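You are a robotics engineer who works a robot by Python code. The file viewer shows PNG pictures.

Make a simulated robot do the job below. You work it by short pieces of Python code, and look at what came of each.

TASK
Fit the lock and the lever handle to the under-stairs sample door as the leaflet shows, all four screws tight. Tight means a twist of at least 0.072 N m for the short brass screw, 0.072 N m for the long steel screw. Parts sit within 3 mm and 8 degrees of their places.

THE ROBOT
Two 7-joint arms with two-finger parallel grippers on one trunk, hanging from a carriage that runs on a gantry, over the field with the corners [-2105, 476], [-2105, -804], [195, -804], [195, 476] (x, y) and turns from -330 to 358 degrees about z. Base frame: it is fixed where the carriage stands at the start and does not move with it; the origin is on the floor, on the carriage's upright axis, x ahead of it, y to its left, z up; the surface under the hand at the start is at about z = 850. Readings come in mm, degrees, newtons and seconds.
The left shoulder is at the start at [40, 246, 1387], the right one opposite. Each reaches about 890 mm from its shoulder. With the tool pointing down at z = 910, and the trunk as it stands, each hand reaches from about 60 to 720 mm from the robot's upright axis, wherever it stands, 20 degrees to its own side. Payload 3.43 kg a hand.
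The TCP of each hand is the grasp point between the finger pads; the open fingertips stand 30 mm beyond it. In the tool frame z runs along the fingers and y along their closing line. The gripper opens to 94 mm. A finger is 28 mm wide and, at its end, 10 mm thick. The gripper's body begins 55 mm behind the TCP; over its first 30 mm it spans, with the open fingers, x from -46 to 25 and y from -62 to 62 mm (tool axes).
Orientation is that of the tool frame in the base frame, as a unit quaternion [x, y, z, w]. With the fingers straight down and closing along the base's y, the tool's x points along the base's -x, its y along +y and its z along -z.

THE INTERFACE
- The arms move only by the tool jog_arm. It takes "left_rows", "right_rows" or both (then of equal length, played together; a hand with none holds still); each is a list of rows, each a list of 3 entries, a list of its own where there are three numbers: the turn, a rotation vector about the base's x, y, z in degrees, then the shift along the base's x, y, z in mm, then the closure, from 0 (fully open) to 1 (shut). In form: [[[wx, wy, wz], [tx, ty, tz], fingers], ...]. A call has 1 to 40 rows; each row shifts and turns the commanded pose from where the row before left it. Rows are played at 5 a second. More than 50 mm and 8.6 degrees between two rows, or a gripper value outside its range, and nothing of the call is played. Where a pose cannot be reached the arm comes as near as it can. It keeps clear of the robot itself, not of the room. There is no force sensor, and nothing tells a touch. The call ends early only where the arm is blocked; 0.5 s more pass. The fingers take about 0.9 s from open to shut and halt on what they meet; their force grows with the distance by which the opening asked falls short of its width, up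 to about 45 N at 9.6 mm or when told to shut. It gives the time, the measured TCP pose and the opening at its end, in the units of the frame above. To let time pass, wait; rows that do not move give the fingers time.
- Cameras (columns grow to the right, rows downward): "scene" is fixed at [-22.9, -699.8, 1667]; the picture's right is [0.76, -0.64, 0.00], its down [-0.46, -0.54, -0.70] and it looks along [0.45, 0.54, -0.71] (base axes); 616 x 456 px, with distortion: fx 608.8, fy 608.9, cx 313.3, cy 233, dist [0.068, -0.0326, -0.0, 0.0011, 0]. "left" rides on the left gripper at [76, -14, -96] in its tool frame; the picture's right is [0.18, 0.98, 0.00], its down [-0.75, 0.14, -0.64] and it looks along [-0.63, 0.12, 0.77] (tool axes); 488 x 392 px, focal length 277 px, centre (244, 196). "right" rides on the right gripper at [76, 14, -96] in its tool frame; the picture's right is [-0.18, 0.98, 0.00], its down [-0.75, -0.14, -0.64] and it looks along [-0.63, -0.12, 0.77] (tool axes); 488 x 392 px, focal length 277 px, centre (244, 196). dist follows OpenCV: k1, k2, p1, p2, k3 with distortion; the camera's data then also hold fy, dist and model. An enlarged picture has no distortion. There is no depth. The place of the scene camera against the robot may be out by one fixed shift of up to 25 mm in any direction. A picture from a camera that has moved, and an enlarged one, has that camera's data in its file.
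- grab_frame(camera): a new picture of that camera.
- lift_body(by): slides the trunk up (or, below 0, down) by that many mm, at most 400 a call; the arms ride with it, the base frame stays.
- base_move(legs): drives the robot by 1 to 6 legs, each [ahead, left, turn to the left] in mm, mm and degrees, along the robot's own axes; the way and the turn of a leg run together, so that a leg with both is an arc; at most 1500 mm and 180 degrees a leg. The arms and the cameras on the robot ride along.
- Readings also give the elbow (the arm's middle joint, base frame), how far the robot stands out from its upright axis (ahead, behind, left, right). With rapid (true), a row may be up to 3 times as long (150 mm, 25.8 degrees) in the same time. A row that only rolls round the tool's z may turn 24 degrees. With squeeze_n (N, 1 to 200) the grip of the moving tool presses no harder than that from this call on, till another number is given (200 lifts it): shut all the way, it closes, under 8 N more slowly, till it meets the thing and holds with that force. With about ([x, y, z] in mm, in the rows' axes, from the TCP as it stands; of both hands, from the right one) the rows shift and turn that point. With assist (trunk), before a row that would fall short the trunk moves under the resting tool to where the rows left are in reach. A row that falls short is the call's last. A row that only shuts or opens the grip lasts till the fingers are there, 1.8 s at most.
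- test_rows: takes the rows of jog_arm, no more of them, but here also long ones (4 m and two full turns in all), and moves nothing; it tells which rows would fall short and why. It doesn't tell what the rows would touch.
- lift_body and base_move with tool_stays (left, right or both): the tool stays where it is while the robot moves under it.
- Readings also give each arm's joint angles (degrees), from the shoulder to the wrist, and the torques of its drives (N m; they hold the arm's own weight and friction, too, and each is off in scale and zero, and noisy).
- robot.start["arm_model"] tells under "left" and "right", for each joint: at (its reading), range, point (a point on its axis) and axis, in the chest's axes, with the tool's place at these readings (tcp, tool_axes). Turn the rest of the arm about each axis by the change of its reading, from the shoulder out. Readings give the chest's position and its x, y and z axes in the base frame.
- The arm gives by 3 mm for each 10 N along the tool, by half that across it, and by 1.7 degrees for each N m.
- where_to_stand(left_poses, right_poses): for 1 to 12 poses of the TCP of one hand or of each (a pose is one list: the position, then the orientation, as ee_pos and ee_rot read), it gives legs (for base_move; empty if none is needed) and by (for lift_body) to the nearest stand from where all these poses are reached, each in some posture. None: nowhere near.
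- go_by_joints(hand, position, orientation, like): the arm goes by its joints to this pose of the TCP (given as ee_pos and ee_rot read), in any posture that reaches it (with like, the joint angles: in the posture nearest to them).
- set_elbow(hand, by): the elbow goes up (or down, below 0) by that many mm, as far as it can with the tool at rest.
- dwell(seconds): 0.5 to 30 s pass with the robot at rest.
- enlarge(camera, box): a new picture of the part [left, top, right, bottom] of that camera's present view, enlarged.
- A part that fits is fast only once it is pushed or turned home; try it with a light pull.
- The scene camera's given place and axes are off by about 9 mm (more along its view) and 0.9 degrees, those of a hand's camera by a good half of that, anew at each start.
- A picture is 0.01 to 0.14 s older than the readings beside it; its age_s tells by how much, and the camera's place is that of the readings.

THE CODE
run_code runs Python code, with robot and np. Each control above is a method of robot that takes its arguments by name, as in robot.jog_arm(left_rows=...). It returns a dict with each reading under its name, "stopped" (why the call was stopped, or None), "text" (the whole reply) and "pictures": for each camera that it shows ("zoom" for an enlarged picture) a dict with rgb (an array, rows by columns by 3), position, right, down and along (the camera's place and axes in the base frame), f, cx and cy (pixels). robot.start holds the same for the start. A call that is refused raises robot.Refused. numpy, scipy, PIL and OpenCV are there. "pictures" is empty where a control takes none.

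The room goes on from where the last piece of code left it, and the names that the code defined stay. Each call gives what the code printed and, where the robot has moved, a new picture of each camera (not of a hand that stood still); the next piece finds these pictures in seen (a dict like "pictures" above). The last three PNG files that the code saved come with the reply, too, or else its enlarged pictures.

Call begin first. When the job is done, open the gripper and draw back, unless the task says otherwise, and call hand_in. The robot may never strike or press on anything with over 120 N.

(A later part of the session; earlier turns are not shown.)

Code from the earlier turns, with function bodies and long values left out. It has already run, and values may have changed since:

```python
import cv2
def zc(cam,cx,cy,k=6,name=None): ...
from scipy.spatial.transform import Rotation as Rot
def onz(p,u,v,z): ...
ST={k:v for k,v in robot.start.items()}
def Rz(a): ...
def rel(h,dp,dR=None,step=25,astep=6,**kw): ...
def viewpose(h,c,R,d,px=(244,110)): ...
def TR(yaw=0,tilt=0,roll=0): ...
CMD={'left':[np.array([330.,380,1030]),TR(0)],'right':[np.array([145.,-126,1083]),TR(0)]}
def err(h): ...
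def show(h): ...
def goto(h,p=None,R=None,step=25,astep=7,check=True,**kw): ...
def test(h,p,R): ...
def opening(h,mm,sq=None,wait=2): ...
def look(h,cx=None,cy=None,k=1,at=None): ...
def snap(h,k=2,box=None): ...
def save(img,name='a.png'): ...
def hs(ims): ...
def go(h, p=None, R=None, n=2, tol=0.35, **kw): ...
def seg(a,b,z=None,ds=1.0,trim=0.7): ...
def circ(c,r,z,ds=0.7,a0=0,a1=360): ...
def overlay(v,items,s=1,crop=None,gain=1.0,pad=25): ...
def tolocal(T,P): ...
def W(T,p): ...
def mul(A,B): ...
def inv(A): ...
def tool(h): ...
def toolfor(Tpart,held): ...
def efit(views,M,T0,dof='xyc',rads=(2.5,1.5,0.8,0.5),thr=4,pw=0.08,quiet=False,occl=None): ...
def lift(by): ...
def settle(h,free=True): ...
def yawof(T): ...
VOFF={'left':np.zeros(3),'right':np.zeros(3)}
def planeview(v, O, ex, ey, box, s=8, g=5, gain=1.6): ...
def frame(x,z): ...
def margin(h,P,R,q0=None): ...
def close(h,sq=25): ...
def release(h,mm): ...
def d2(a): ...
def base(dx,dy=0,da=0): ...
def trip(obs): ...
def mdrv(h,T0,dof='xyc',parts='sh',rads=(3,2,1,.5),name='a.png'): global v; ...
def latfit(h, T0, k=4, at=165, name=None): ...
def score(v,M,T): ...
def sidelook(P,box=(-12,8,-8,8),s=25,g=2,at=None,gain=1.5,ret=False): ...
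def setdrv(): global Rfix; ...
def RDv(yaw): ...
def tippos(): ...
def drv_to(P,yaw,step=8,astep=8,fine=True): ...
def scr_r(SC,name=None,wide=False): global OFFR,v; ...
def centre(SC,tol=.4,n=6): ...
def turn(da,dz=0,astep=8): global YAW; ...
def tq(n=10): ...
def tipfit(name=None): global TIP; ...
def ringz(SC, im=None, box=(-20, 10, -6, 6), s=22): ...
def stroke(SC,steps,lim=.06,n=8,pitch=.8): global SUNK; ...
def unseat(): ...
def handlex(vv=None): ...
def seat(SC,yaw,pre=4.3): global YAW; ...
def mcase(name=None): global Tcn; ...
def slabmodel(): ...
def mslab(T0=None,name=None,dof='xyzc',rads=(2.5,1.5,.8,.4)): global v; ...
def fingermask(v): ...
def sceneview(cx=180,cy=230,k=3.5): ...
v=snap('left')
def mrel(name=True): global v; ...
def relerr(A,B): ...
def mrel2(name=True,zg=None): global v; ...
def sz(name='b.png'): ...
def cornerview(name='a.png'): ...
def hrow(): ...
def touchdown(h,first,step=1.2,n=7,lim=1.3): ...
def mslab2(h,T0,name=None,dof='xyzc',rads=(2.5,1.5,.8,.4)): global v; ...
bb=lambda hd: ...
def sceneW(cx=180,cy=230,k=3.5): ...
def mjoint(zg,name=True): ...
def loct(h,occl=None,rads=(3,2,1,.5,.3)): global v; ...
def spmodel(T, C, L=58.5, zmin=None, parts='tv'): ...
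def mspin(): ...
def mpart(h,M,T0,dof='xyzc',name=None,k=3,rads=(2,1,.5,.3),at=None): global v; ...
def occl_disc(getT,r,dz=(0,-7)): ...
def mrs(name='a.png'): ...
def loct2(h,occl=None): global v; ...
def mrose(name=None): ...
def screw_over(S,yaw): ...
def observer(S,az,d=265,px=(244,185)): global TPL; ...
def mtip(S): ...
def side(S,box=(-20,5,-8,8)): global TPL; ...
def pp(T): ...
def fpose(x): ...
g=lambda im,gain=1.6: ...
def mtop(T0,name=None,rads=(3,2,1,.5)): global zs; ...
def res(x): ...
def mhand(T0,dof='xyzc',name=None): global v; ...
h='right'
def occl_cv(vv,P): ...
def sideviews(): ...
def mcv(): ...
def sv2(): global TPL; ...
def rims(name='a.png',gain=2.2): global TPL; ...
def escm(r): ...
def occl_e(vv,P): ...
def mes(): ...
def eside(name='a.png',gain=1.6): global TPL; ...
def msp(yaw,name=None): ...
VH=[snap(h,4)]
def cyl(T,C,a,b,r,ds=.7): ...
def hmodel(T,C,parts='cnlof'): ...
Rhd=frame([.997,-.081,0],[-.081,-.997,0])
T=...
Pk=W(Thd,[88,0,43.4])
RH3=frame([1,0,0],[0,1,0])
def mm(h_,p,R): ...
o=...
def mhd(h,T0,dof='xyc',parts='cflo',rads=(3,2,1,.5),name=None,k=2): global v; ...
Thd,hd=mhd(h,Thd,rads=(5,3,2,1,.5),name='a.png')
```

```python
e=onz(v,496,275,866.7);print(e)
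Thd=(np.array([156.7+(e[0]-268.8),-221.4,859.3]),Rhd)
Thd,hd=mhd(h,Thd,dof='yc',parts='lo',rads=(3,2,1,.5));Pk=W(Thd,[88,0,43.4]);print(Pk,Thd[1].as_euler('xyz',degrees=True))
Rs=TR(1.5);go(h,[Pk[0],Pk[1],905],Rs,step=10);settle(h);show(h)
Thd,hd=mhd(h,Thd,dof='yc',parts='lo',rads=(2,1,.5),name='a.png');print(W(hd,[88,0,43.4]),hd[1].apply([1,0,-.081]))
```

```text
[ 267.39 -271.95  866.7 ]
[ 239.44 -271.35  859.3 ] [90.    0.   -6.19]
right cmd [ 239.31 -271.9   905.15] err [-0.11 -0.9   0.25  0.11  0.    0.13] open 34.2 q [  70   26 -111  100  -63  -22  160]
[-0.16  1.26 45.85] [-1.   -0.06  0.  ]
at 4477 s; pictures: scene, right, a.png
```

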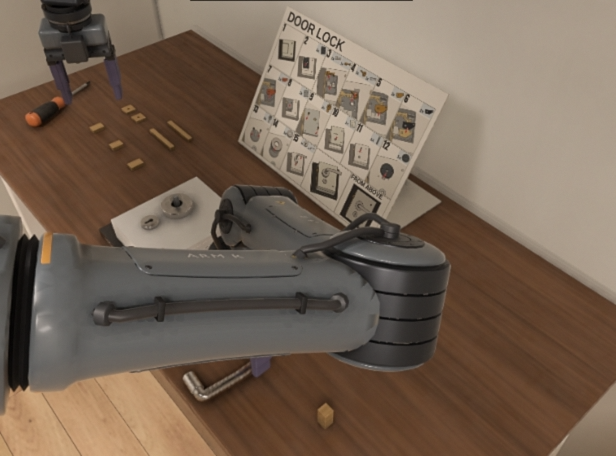

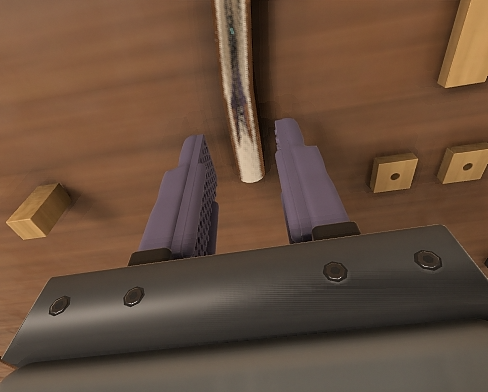

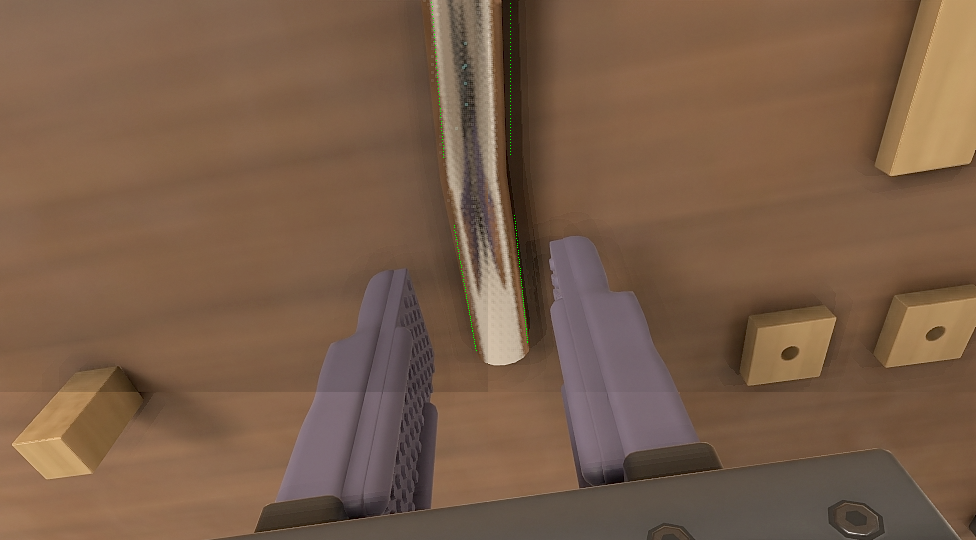

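```python
rel(h,[0,.8,0],Rz(-1.2));settle(h);lift(-12);touchdown(h,9.5,step=1.0,n=8);print(err(h),CMD[h][0]);ez=err(h)[2]
lift(ez+.3);print(err(h));close(h,12);close(h,45);PICKH=tool(h);v0=snap(h)
lift(3);lift(4);lift(8);v1=snap(h);save(hs([v0['rgb'][:520,330:680],v1['rgb'][:520,330:680]]),'a.png');print(err(h),ST['right_opening'])
zz=dict(zc('scene',215,375,5));save(zz['rgb'],'b.png')
```

```text
-0.6 0.6 0.1 0.6 1.6 touch 879.055175919318
[1.25 0.98 1.64 0.05 0.   0.05] [ 239.65 -271.68  879.06]
[ 1.25  0.98 -0.2   0.05  0.    0.05]
closed right 15.7
closed right 15.0
[-0.69  0.19  0.36 -0.15 -0.16  0.09] 15.0
at 4491 s; pictures: scene, right, left, a.png, b.png
```

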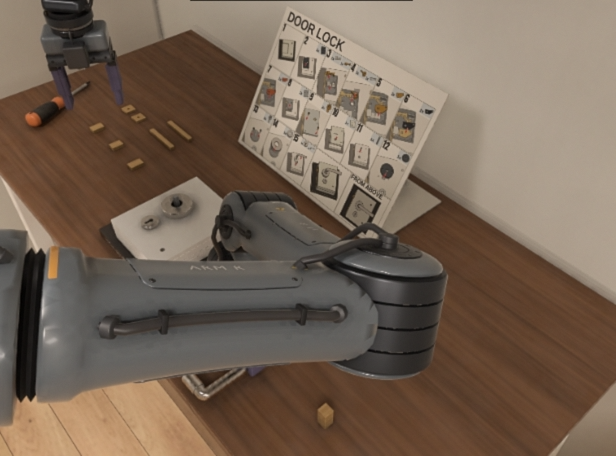

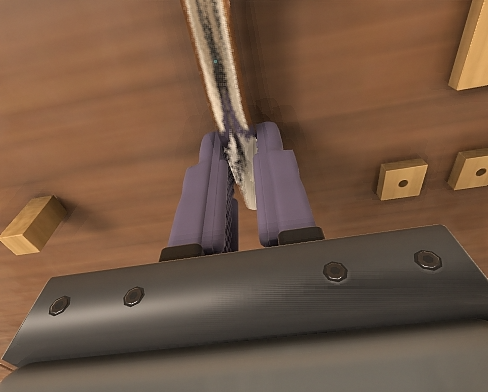

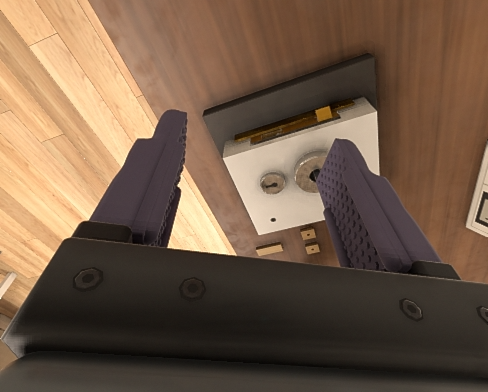

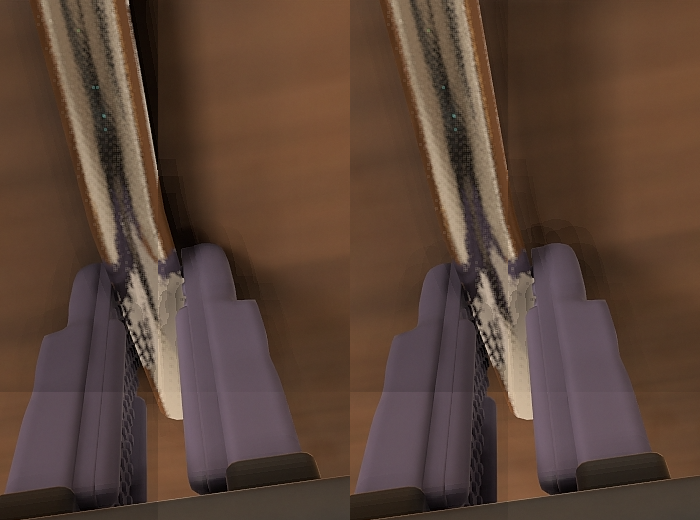

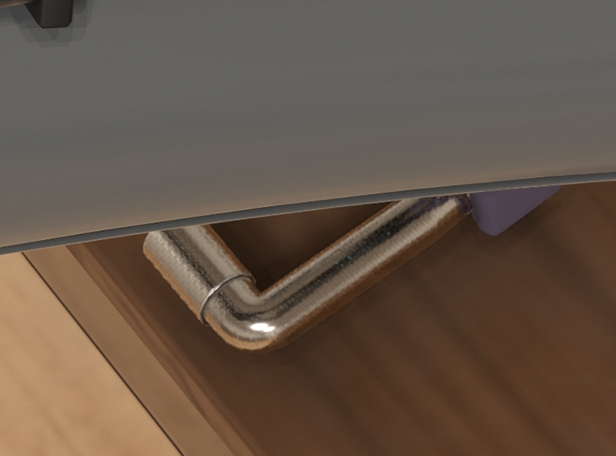

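```python
Tq=(Thd[0]+[0,0,15],Rhd);best=None
for a in (-2,0,2,4,6):
    c=W(Tq,[88,0,43.4]);T0=(c+Rz(a).apply(Tq[0]-c),Rz(a)*Tq[1]);M=hmodel(T0,v1['position'],'lo');T=efit(v1,M,T0,'yc',rads=(1.5,1,.5),quiet=True);s=score(v1,M,T);print(a,T[1].as_euler('xyz',degrees=True),s)
    if best is None or s>best[0]: best=(s,T,M)
HH=mul(inv(v1['tool']),best[1]);save(overlay(v1,[(best[2],best[1])],1,gain=1.3)[:540],'a.png');print(W(HH,[88,0,43.4]),W(HH,[0,0,0]))
lift(15);rel(h,[0,0,20],step=8);goto(h,[255,-255,935],TR(0),step=8)
goto(h,[255,-255,935],TR(90),astep=5);goto(h,[255,-255,935],TR(180),astep=5);v2=snap(h)
RH3=frame([1,0,0],[0,1,0]);print(test(h,[260,-230,990],RH3))
save(hs([v1['rgb'][:520,330:680],v2['rgb'][:520,330:680]]),'b.png')
```

```text
-2 [90.    0.   -6.45] 2.6445677
0 [90.   0.  -4.4] 2.9945567
2 [90.    0.   -3.27] 3.4087374
4 [90.    0.   -2.12] 3.0306504
6 [90.    0.    1.36] 2.7481453
[-1.12  3.09 21.04] [83.86 52.14 21.14]
every row is in reach
at 4503 s; pictures: scene, right, left, a.png, b.png
```

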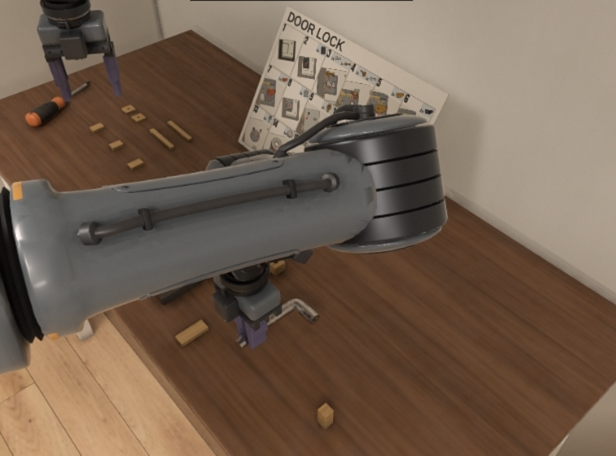

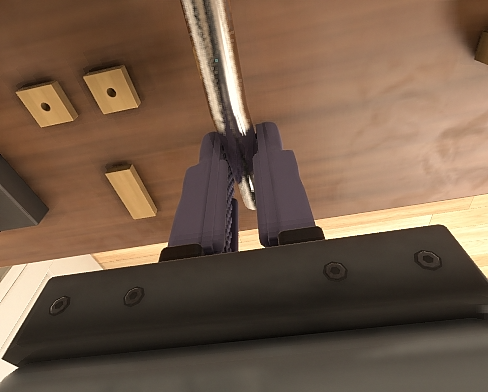

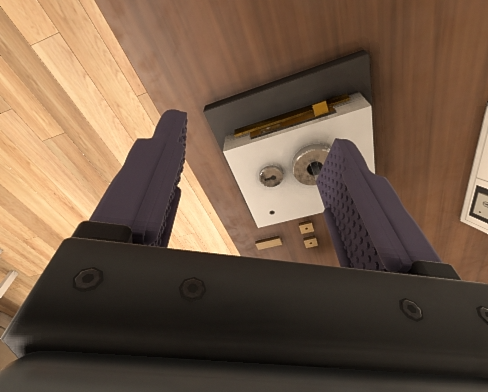

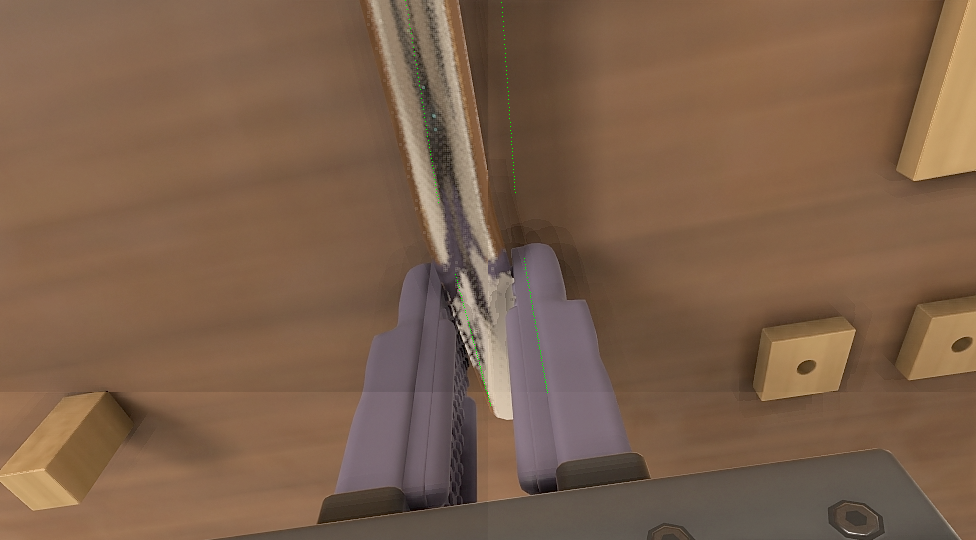

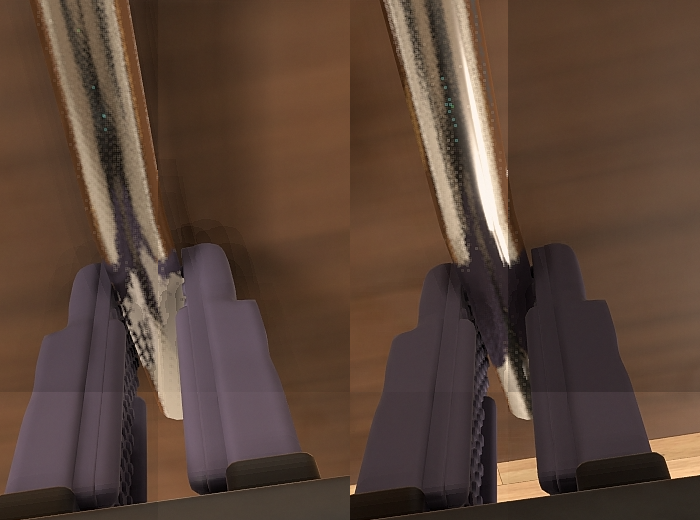

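```python
Rin=frame([-1,0,0],[0,-1,0]);HH=(np.array([0,0,21.5])-Rin.apply([88,0,44.6]),Rin)
goto(h,[255,-250,975],TR(180),step=10);goto(h,[260,-230,995],RH3,step=10,astep=4);settle(h);show(h)
Thd=mul(tool(h),HH);print(Thd[0],Thd[1].apply([0,0,1]),Thd[1].apply([1,0,0]))
Rl=TR(-90,-30);pl=viewpose('left',W(Thd,[20,0,25]),Rl,270,(244,170));print(pl,test('left',pl,Rl))
opening('left',80,wait=1);goto('left',pl+[0,60,20],Rl,step=20);goto('left',pl,Rl,step=12);settle('left')
vl=snap('left',4);save(overlay(vl,[(hmodel(Thd,vl['position']),Thd)],1,gain=1.3)[400:1000,500:1500][::-1,::-1],'a.png')
```

```text
right cmd [ 260.74 -230.09  994.9 ] err [-0.04 -0.01 -0.1  -0.06  0.    0.  ] open 15.0 q [  48   45 -107   86   19   49  -39]
[ 348.74 -208.54  950.33] [-0. -0.  1.] [-1.  0. -0.]
[ 314.82  -80.15 1046.69] every row is in reach
at 4517 s; pictures: scene, right, left, a.png
```

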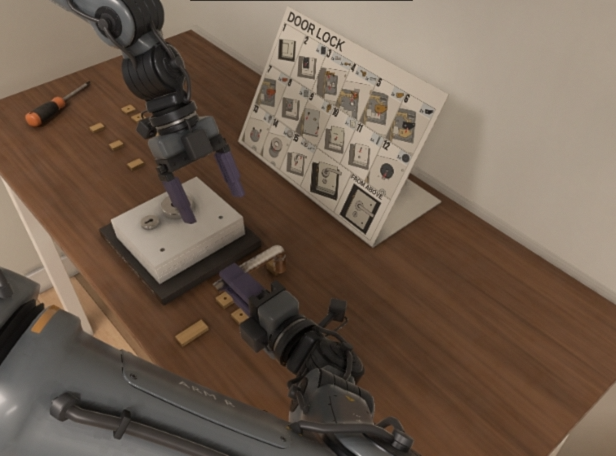

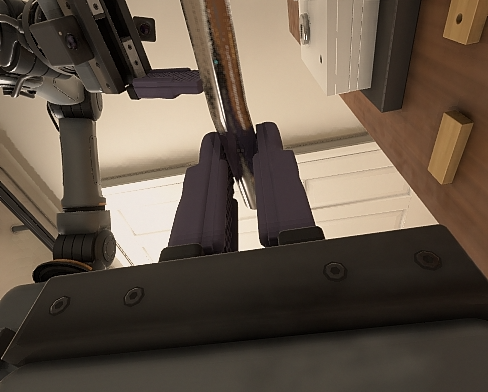

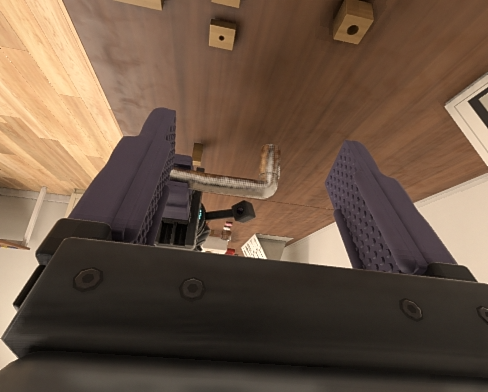

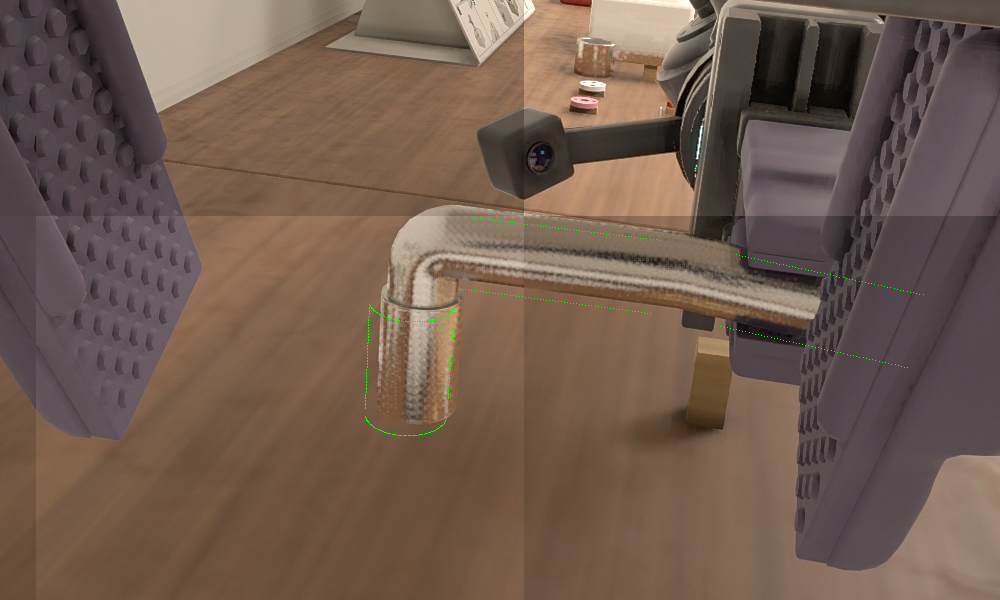

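```python
T1=(Thd[0]+[-2.3,0,2.6],Thd[1]);M=hmodel(T1,vl['position'],'cfl');T1=efit(vl,M,T1,'xzb',rads=(1.5,1,.5),pw=.03)
Rl=TR(-180);opening('left',44,wait=2);pl=W(T1,[0,0,45])+[0,0,95]
goto('left',[330,-120,1100],TR(-135,-10),step=15);goto('left',pl,Rl,step=15);settle('left');show('left')
vl2=snap('left',4);M=hmodel(T1,vl2['position'],'cfl');T2=efit(vl2,M,T1,'yca',rads=(3,2,1,.5),pw=.03)
save(overlay(vl,[(hmodel(T1,vl['position']),T1)],1,gain=1.3)[500:1000,700:1400][::-1,::-1],'a.png');save(overlay(vl2,[(hmodel(T2,vl2['position']),T2)],1,gain=1.3)[150:950,600:1400],'b.png')
```

```text
fit [ 346.48 -208.54  953.91] rot [ -0.06   1.03 180.  ] n 289 / 426 in0.2: 0.62
left cmd [ 345.46 -206.84 1093.81] err [-0.16 -0.06 -0.01 -0.06  0.06  0.03] open 44.6 q [ 103   -4 -120   82  -60   17   -3]
  fit [ 346.49 -211.32  954.04] rot [  4.27   1.06 179.97] n 294 / 426 in0.2: 0.49
at 4528 s; pictures: scene, left, a.png, b.png
```

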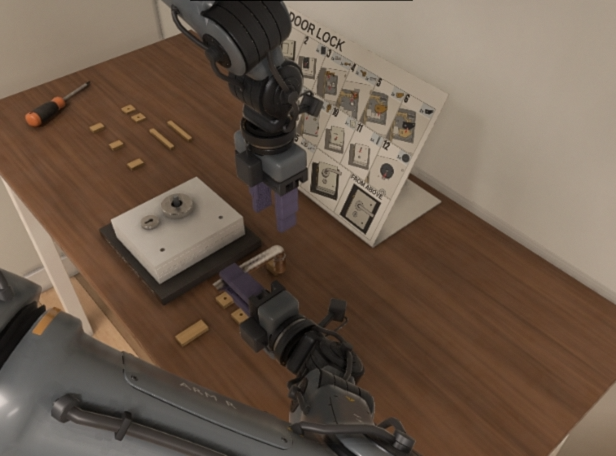

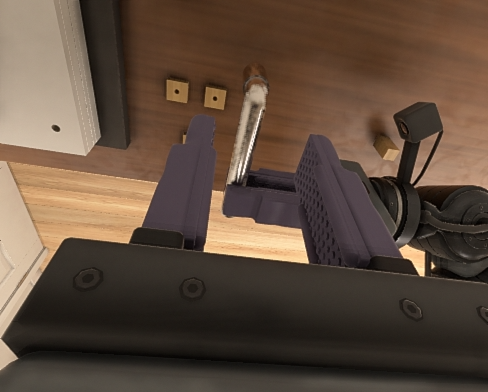

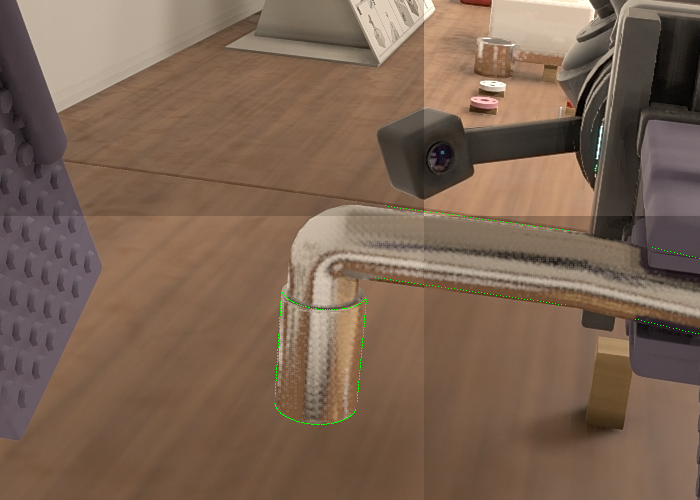

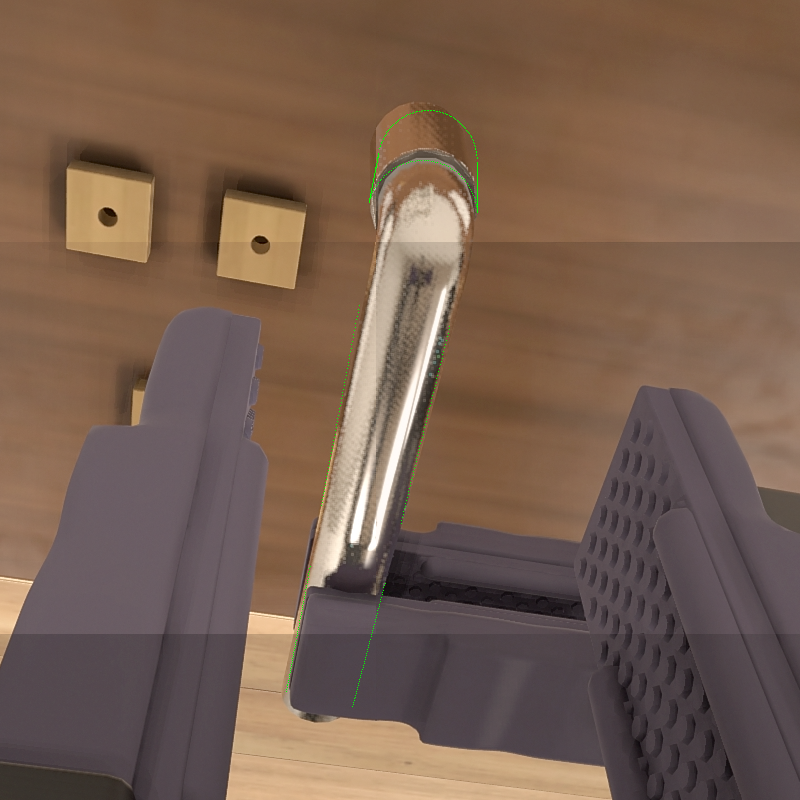

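```python
T2=(T1[0]+[2,-1,0],T1[1]);M=hmodel(T2,vl2['position'],'cfl');T2=efit(vl2,M,T2,'xyca',rads=(2,1,.5),pw=.03)
save(overlay(vl2,[(hmodel(T2,vl2['position']),T2)],1,gain=1.3)[150:950,700:1300],'b.png')
opening('left',34,wait=2);Pg=W(T2,[6,0,45])+[0,0,16.5];Rl=TR(-180+(yawof(T2)+360)%360-180)
go('left',Pg+[0,0,30],Rl,step=10);settle('left');T3,hd=mhd('left',T2,dof='xyzca',parts='cfl',rads=(2,1,.5),k=4)
print(W(hd,[6,0,45]),W(hd,[0,0,0]),W(hd,[50,0,45.3]));save(overlay(v,[(hmodel(T3,v['position']),T3)],1,gain=1.3)[200:1100,700:1300],'a.png')
```

```text
fit [ 347.7  -209.18  953.89] rot [ -0.88   1.01 178.38] n 298 / 426 in0.2: 0.60
[-2.77  1.53 56.87] [  4.04   1.06 101.76] [-46.76   2.42  57.38]
at 4533 s; pictures: scene, left, b.png, a.png
```

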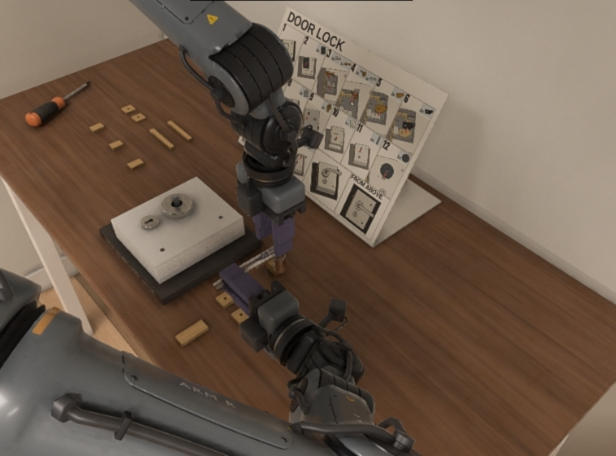

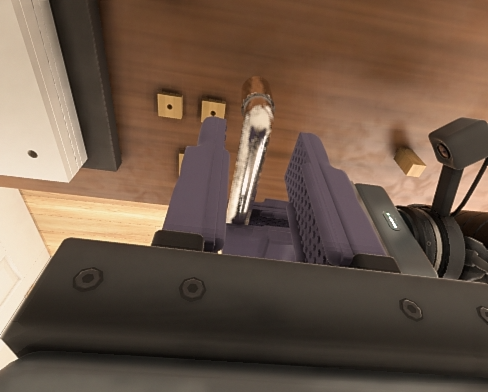

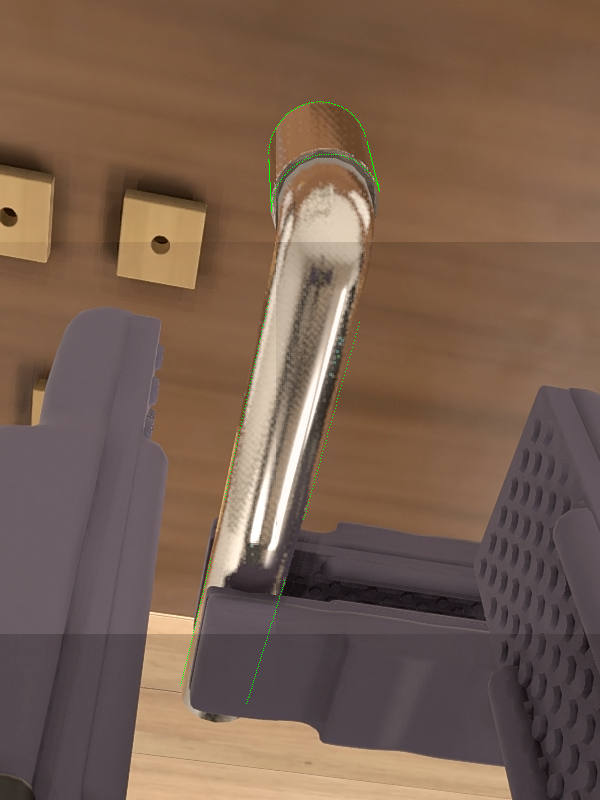

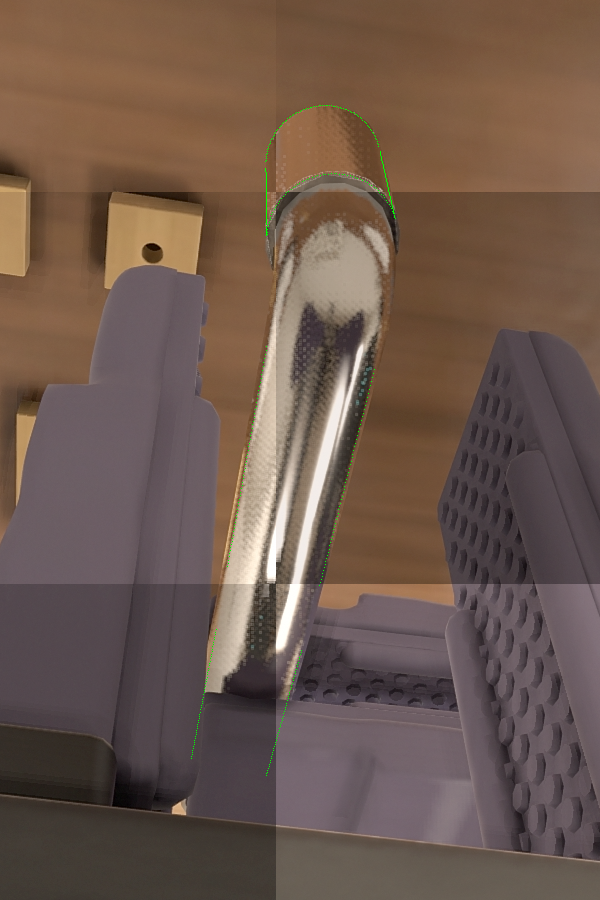

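```python
T3,hd=mhd('left',T2,dof='xyca',parts='cfl',rads=(2,1,.5),k=4);print(W(hd,[6,0,45]),W(hd,[0,0,0]),W(hd,[50,0,45.3]),T3[1].as_euler('xyz',degrees=True))
Rl=TR(-180.5);Pg=W(T3,[6,0,45])+[0,0,16.5];go('left',Pg+[0,0,6],Rl,step=6);settle('left')
T3,hd=mhd('left',T3,dof='xyca',parts='cfl',rads=(2,1,.5),k=4);print(W(hd,[6,0,45]),W(hd,[0,0,0]),W(hd,[50,0,45.3]),T3[1].as_euler('xyz',degrees=True))
save(overlay(v,[(hmodel(T3,v['position']),T3)],1,gain=1.3)[200:1100,700:1400],'a.png')
zz=dict(zc('scene',268,252,7));save(cv2.resize(g(zz['rgb'],1.3),None,fx=1.5,fy=1.5),'b.png');vr=snap('right');save(vr['rgb'][:400,200:700],'c.png')
```

```text
[ 0.14 -0.21 46.89] [ 6.99  0.4  91.77] [-43.85   0.59  47.42] [  0.87   1.04 179.4 ]
[-0.7   0.23 22.29] [ 6.09  0.28 67.18] [-44.7    0.18  22.76] [  0.05   1.03 179.41]
at 4536 s; pictures: scene, left, a.png, b.png, c.png
```

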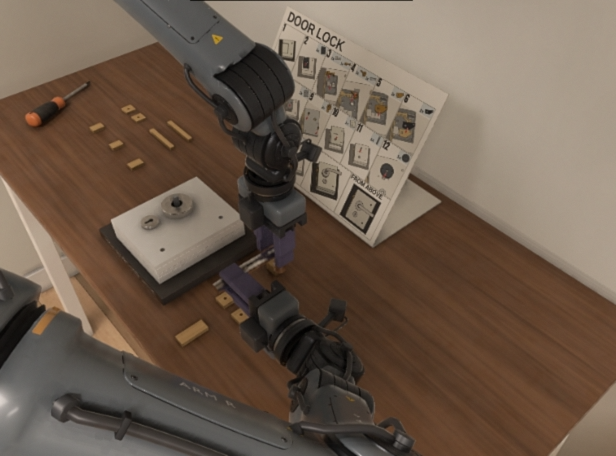

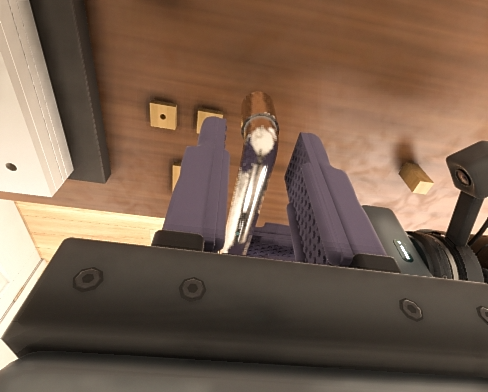

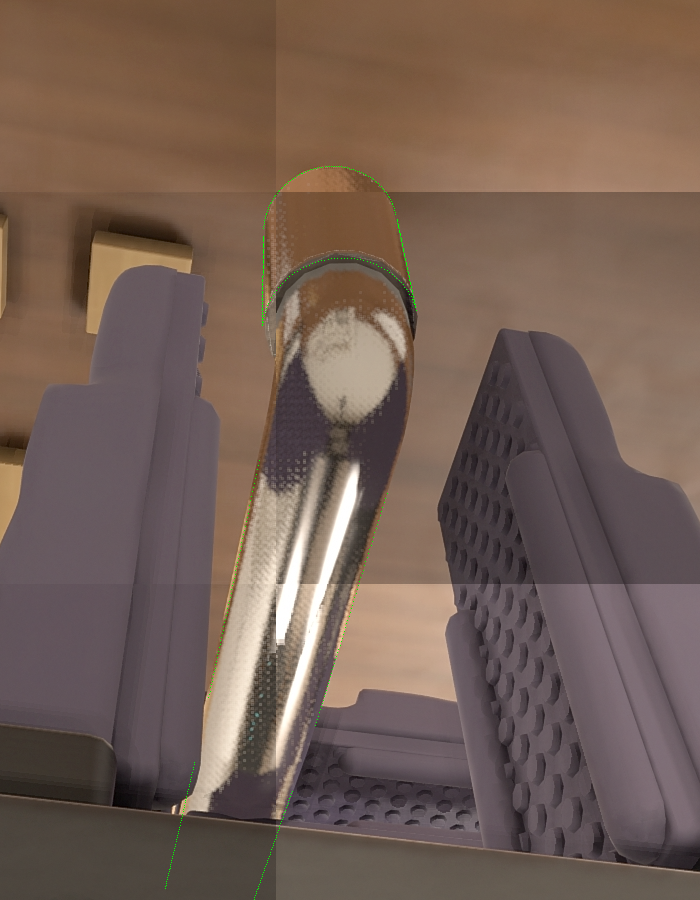

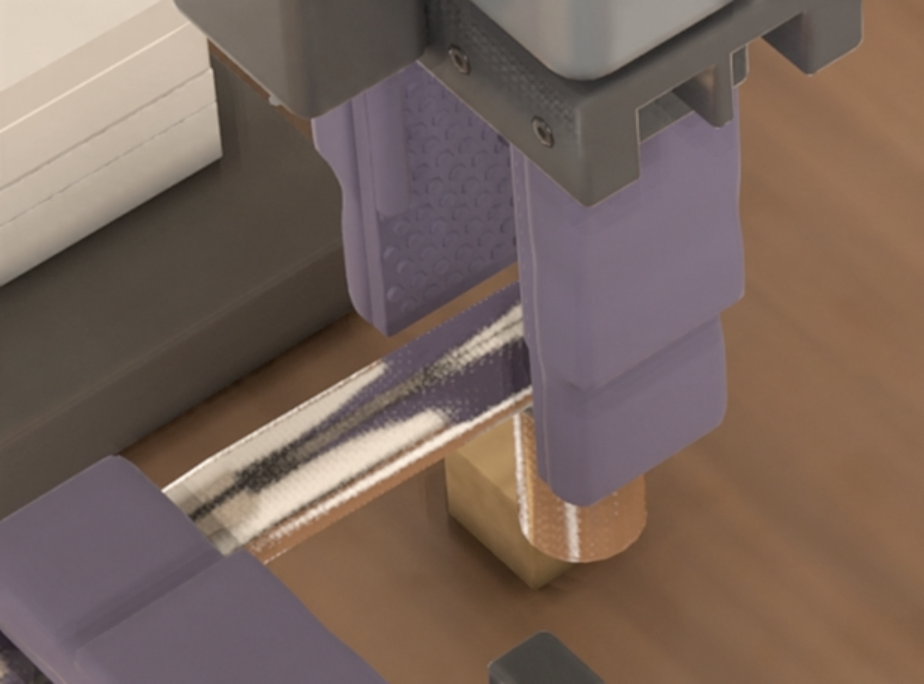

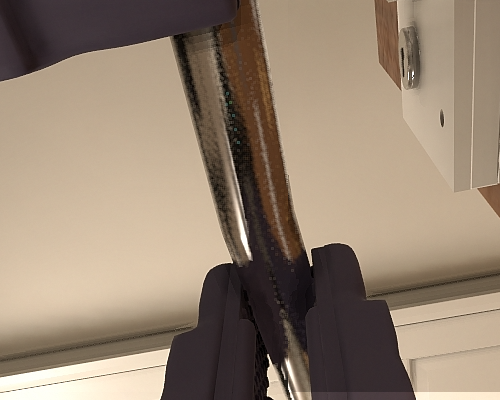

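```python
rel('left',[0,0,-6.3],step=3);settle('left')
T3,hd=mhd('left',T3,dof='xyca',parts='cfl',rads=(2,1,.5),k=4);print(W(hd,[6,0,45]),W(hd,[0,0,0]),W(hd,[50,0,45.3]),T3[1].as_euler('xyz',degrees=True))
b=W(hd,[6,0,45])
if abs(b[1])>.6: rel('left',CMD['left'][1].apply([0,b[1]*.7,0]));settle('left')
vr=snap('right');close('left',12);close('left',45);vr2=snap('right');save(hs([vr['rgb'][:400,200:700],vr2['rgb'][:400,200:700]]),'b.png');print(err('left'),err('right'))
v0=snap('left',4);save(v0['rgb'][200:1100,700:1400],'a.png')
```

```text
[-0.75  0.07 15.67] [ 6.01  0.27 60.56] [-44.75  -0.32  16.12] [  0.18   1.03 178.96]
closed left 15.7
closed left 15.2
[-0.01 -0.34 -0.41 -0.08 -0.04 -0.03] [-0.04  0.09 -0.2  -0.06 -0.08  0.08]
at 4541 s; pictures: scene, left, b.png, a.png
```

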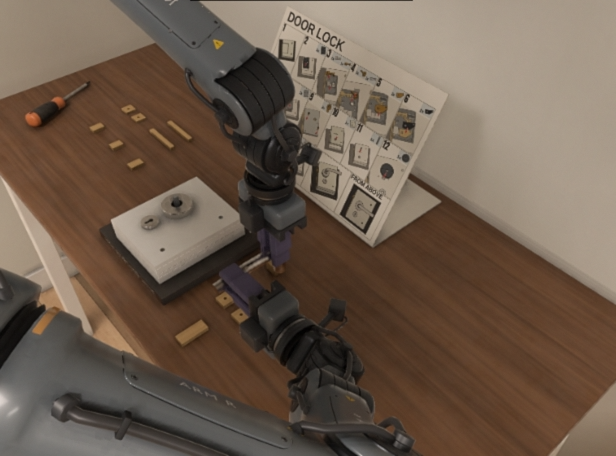

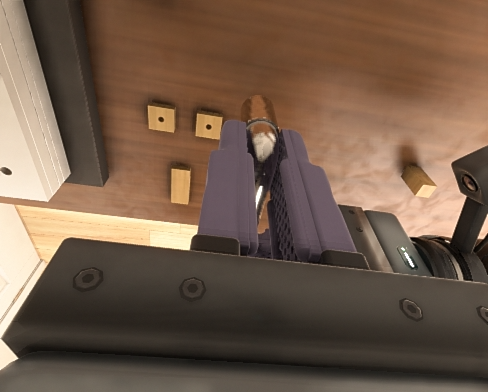

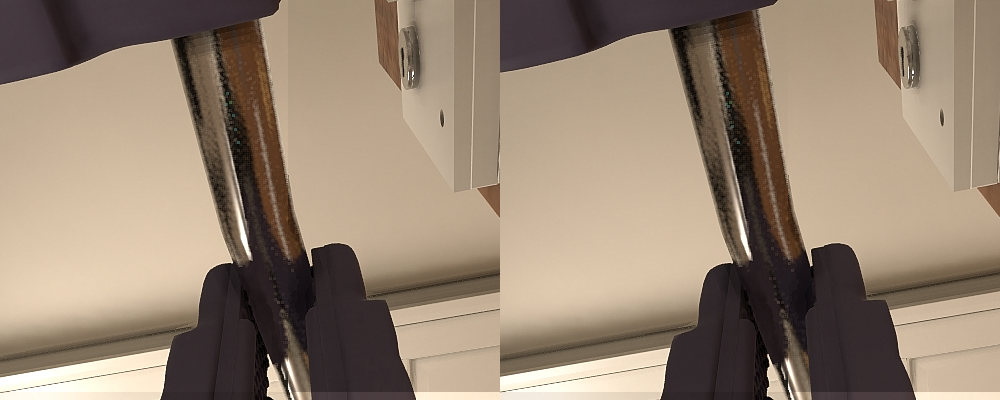

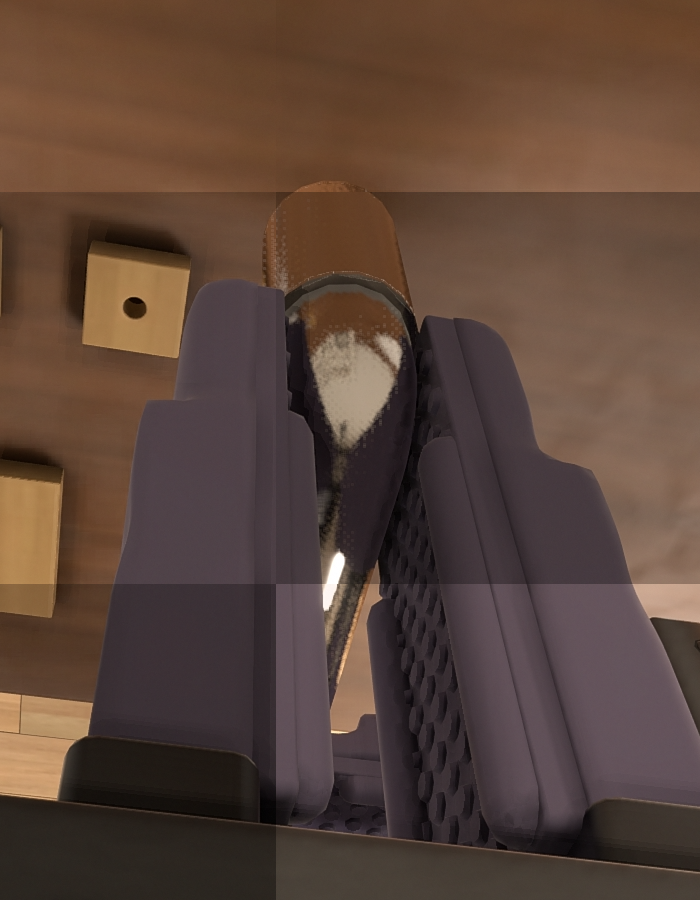

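```python
HL=mul(inv(tool('left')),T3);close('right',5);release('right',44);rel('right',[0,-70,0],step=12);opening('right',90,wait=2)
Tw=mul(tool('left'),HL);p=viewpose('right',W(Tw,[15,0,22]),RH3,235,(244,110));print(p);goto('right',p,RH3,step=15);settle('right')
vr=snap('right',4);v1=snap('left',4)
save(overlay(vr,[(hmodel(Tw,vr['position']),Tw)],1,gain=1.3)[100:900,550:1400],'a.png');save(hs([v0['rgb'][300:800,850:1250],v1['rgb'][300:800,850:1250]]),'b.png');print(ST['left_opening'])
```

```text
closed right 15.7
[ 343.37 -330.03  971.71]
15.2
at 4548 s; pictures: scene, right, a.png, b.png
```

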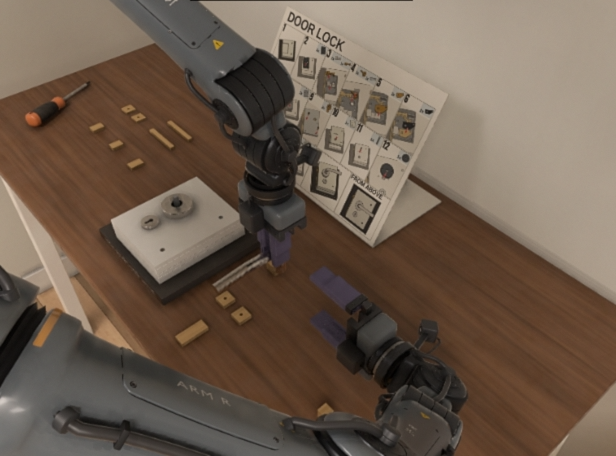

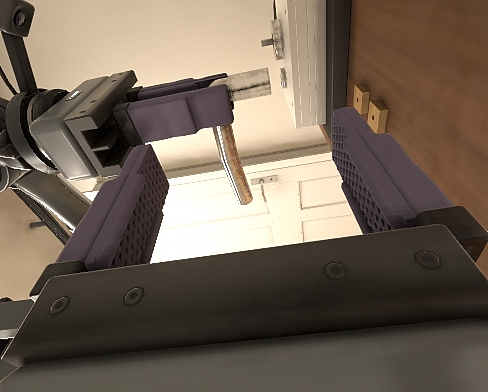

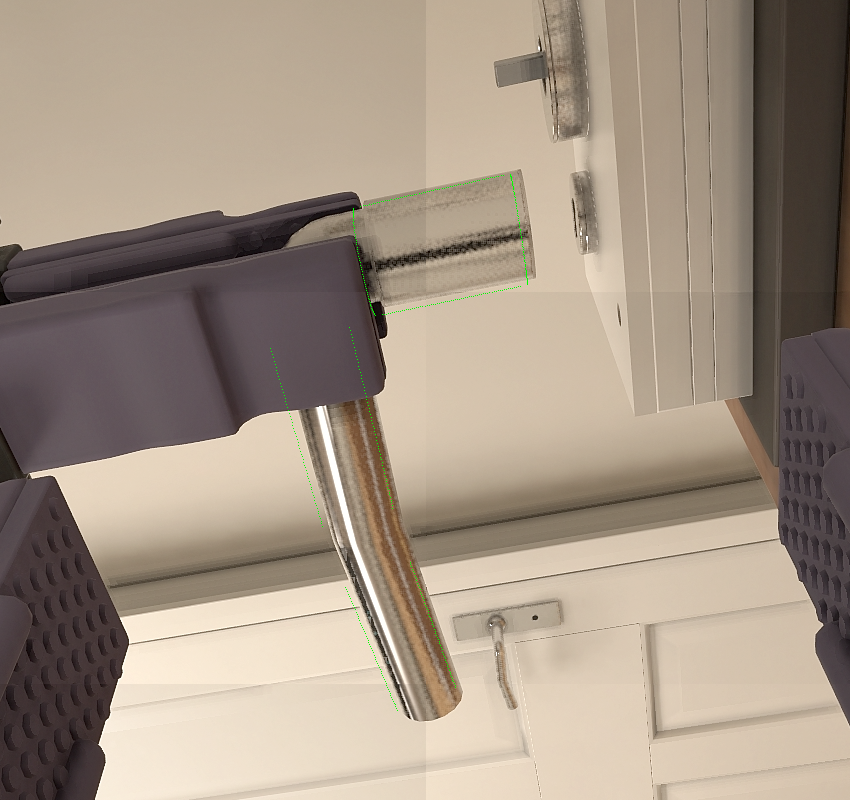

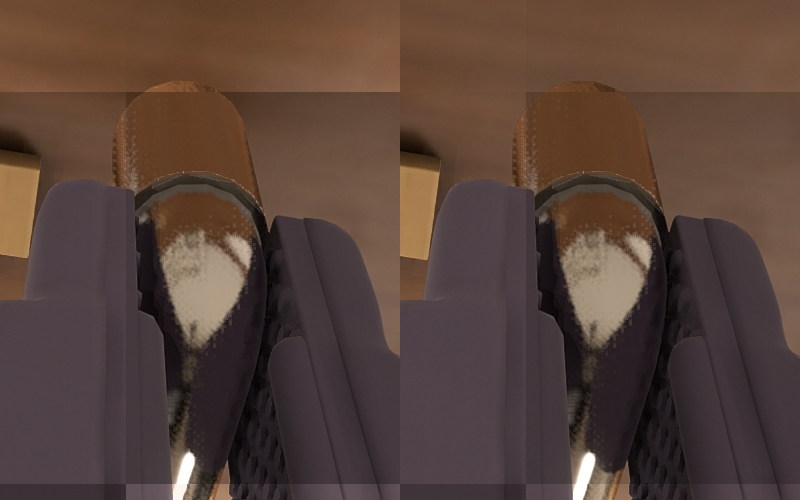

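```python
M=hmodel(Tw,vr['position']);Tw2=efit(vr,M,Tw,'xzb',rads=(2.5,1.5,.8,.4),pw=.02);print(Tw[0],Tw[1].as_euler('xyz',degrees=True))
P0=tool('left');Rt=Rot.from_euler('x',-55,degrees=True)*P0[1];pt=P0[0]+[0,50,10];print(test('left',pt,Rt))
goto('left',pt,Rt,step=10,astep=4);settle('left');Tw=mul(tool('left'),HL);print(Tw[0],Tw[1].apply([0,0,1]))
z=look('right',k=6,at=Tw[0]);c=tolocal(Tw,z['position']);print(c)
save(hs([cv2.resize(g(z['rgb'],1.5),None,fx=1.6,fy=1.6),planeview(z,Tw[0],Tw[1].apply([1,0,0]),Tw[1].apply([0,1,0]),(-15,15,-15,15),s=20,g=2,gain=1.8)]),'a.png')
```

```text
fit [ 348.19 -210.63  952.01] rot [  0.18   0.87 178.96] n 436 / 546 in0.2: 0.73
[ 347.09 -210.63  953.91] [  0.18   1.03 178.96]
every row is in reach
[ 346.23 -208.94  989.42] [-0.02  0.82  0.57]
[ -71.08  101.26 -196.67]
at 4552 s; pictures: scene, left, a.png
```

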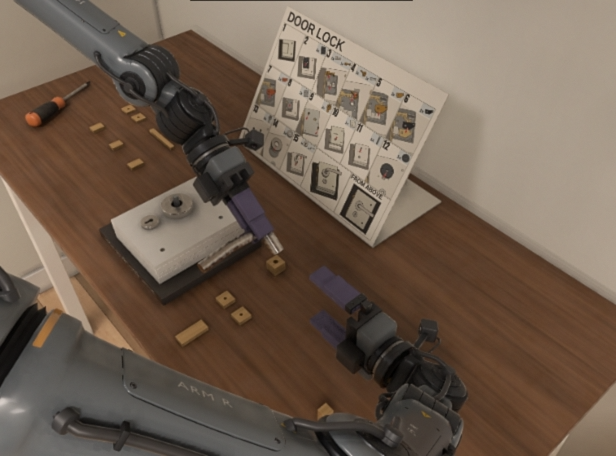

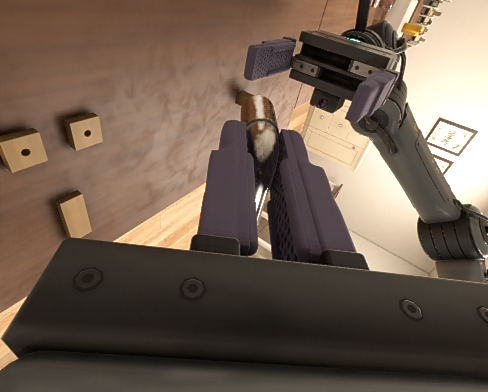

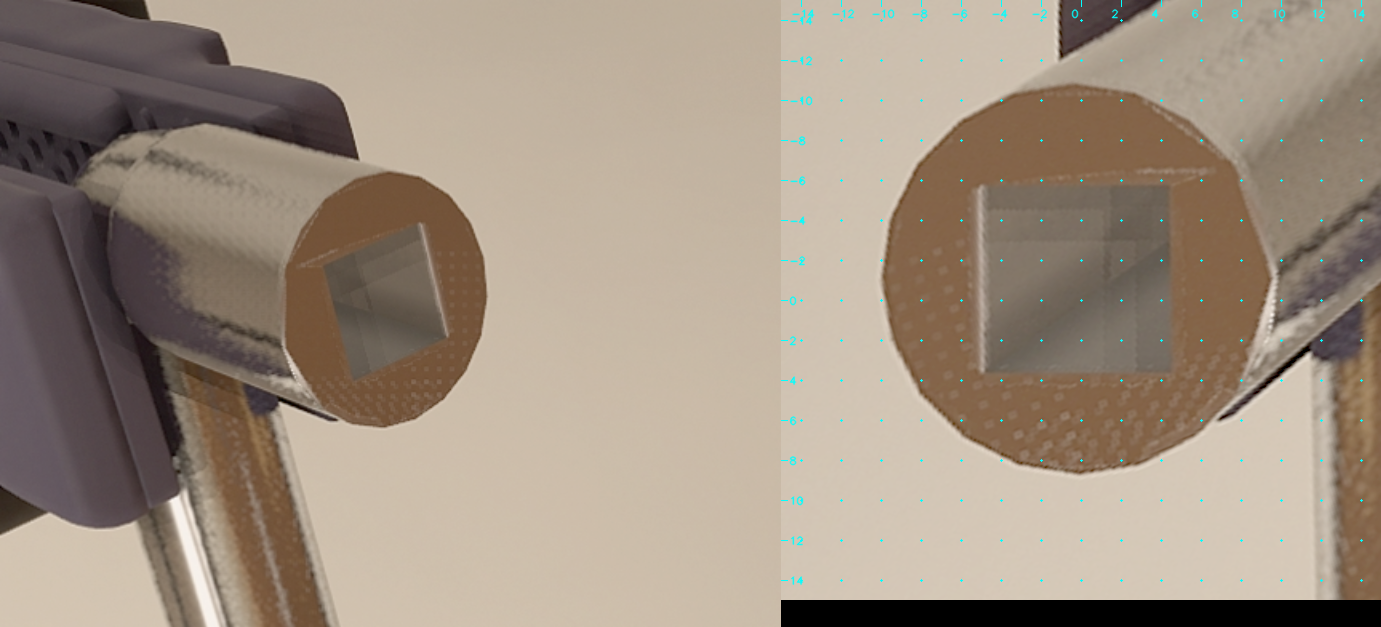

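```python
HL=mul(inv(P0),(np.array([347.7,-210.63,953.0]),Rot.from_euler('xyz',[.1,.9,179.3],degrees=True)));print(HL[0])
goto('left',P0[0]+[0,50,20],P0[1],step=10,astep=4)
Tg=(np.array([319.4,48.9,945.1]),Rz(-90+.2));Pg,Rg=toolfor(Tg,HL);print(Pg,Rg.as_euler('xyz',degrees=True))
goto('left',[325,-40,1035],P0[1],step=12);goto('left',Pg+[0,0,25],Rg,step=10,astep=5);go('left',Pg+[0,0,6],Rg,step=6);settle('left');show('left')
goto('right',[320,-340,1040],RH3,step=15);goto('right',[300,-330,1080],TR(150),step=15)
def robs(S,az,d=255,px=(244,170),tilt=-30):
    global TPR
    R=TR(az-180,tilt);p=viewpose('right',S,R,d,px);o=np.array([*d2(az),0]);print(p,test('right',p+o*50+[0,0,30],R))
    goto('right',p+o*50+[0,0,30],R,step=20);goto('right',p,R,step=10);settle('right');TPR=loct2('right');print(v['score'],VOFF['right'])
for az in (300,312,325):
    R=TR(az-180,-30);print(az,mm('right',viewpose('right',[319,49,945],R,255,(244,170)),R))
```

```text
[ 6.61  0.07 61.22]
[ 319.44   43.17 1006.41] [-179.93    0.83   90.36]
left cmd [ 319.11   43.1  1012.32] err [-0.41 -0.2  -0.12  0.01  0.06 -0.02] open 15.2 q [  92   36 -120  102  -61   -4   65]
300 23
312 9
325 None
at 4570 s; pictures: scene, right, left
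```

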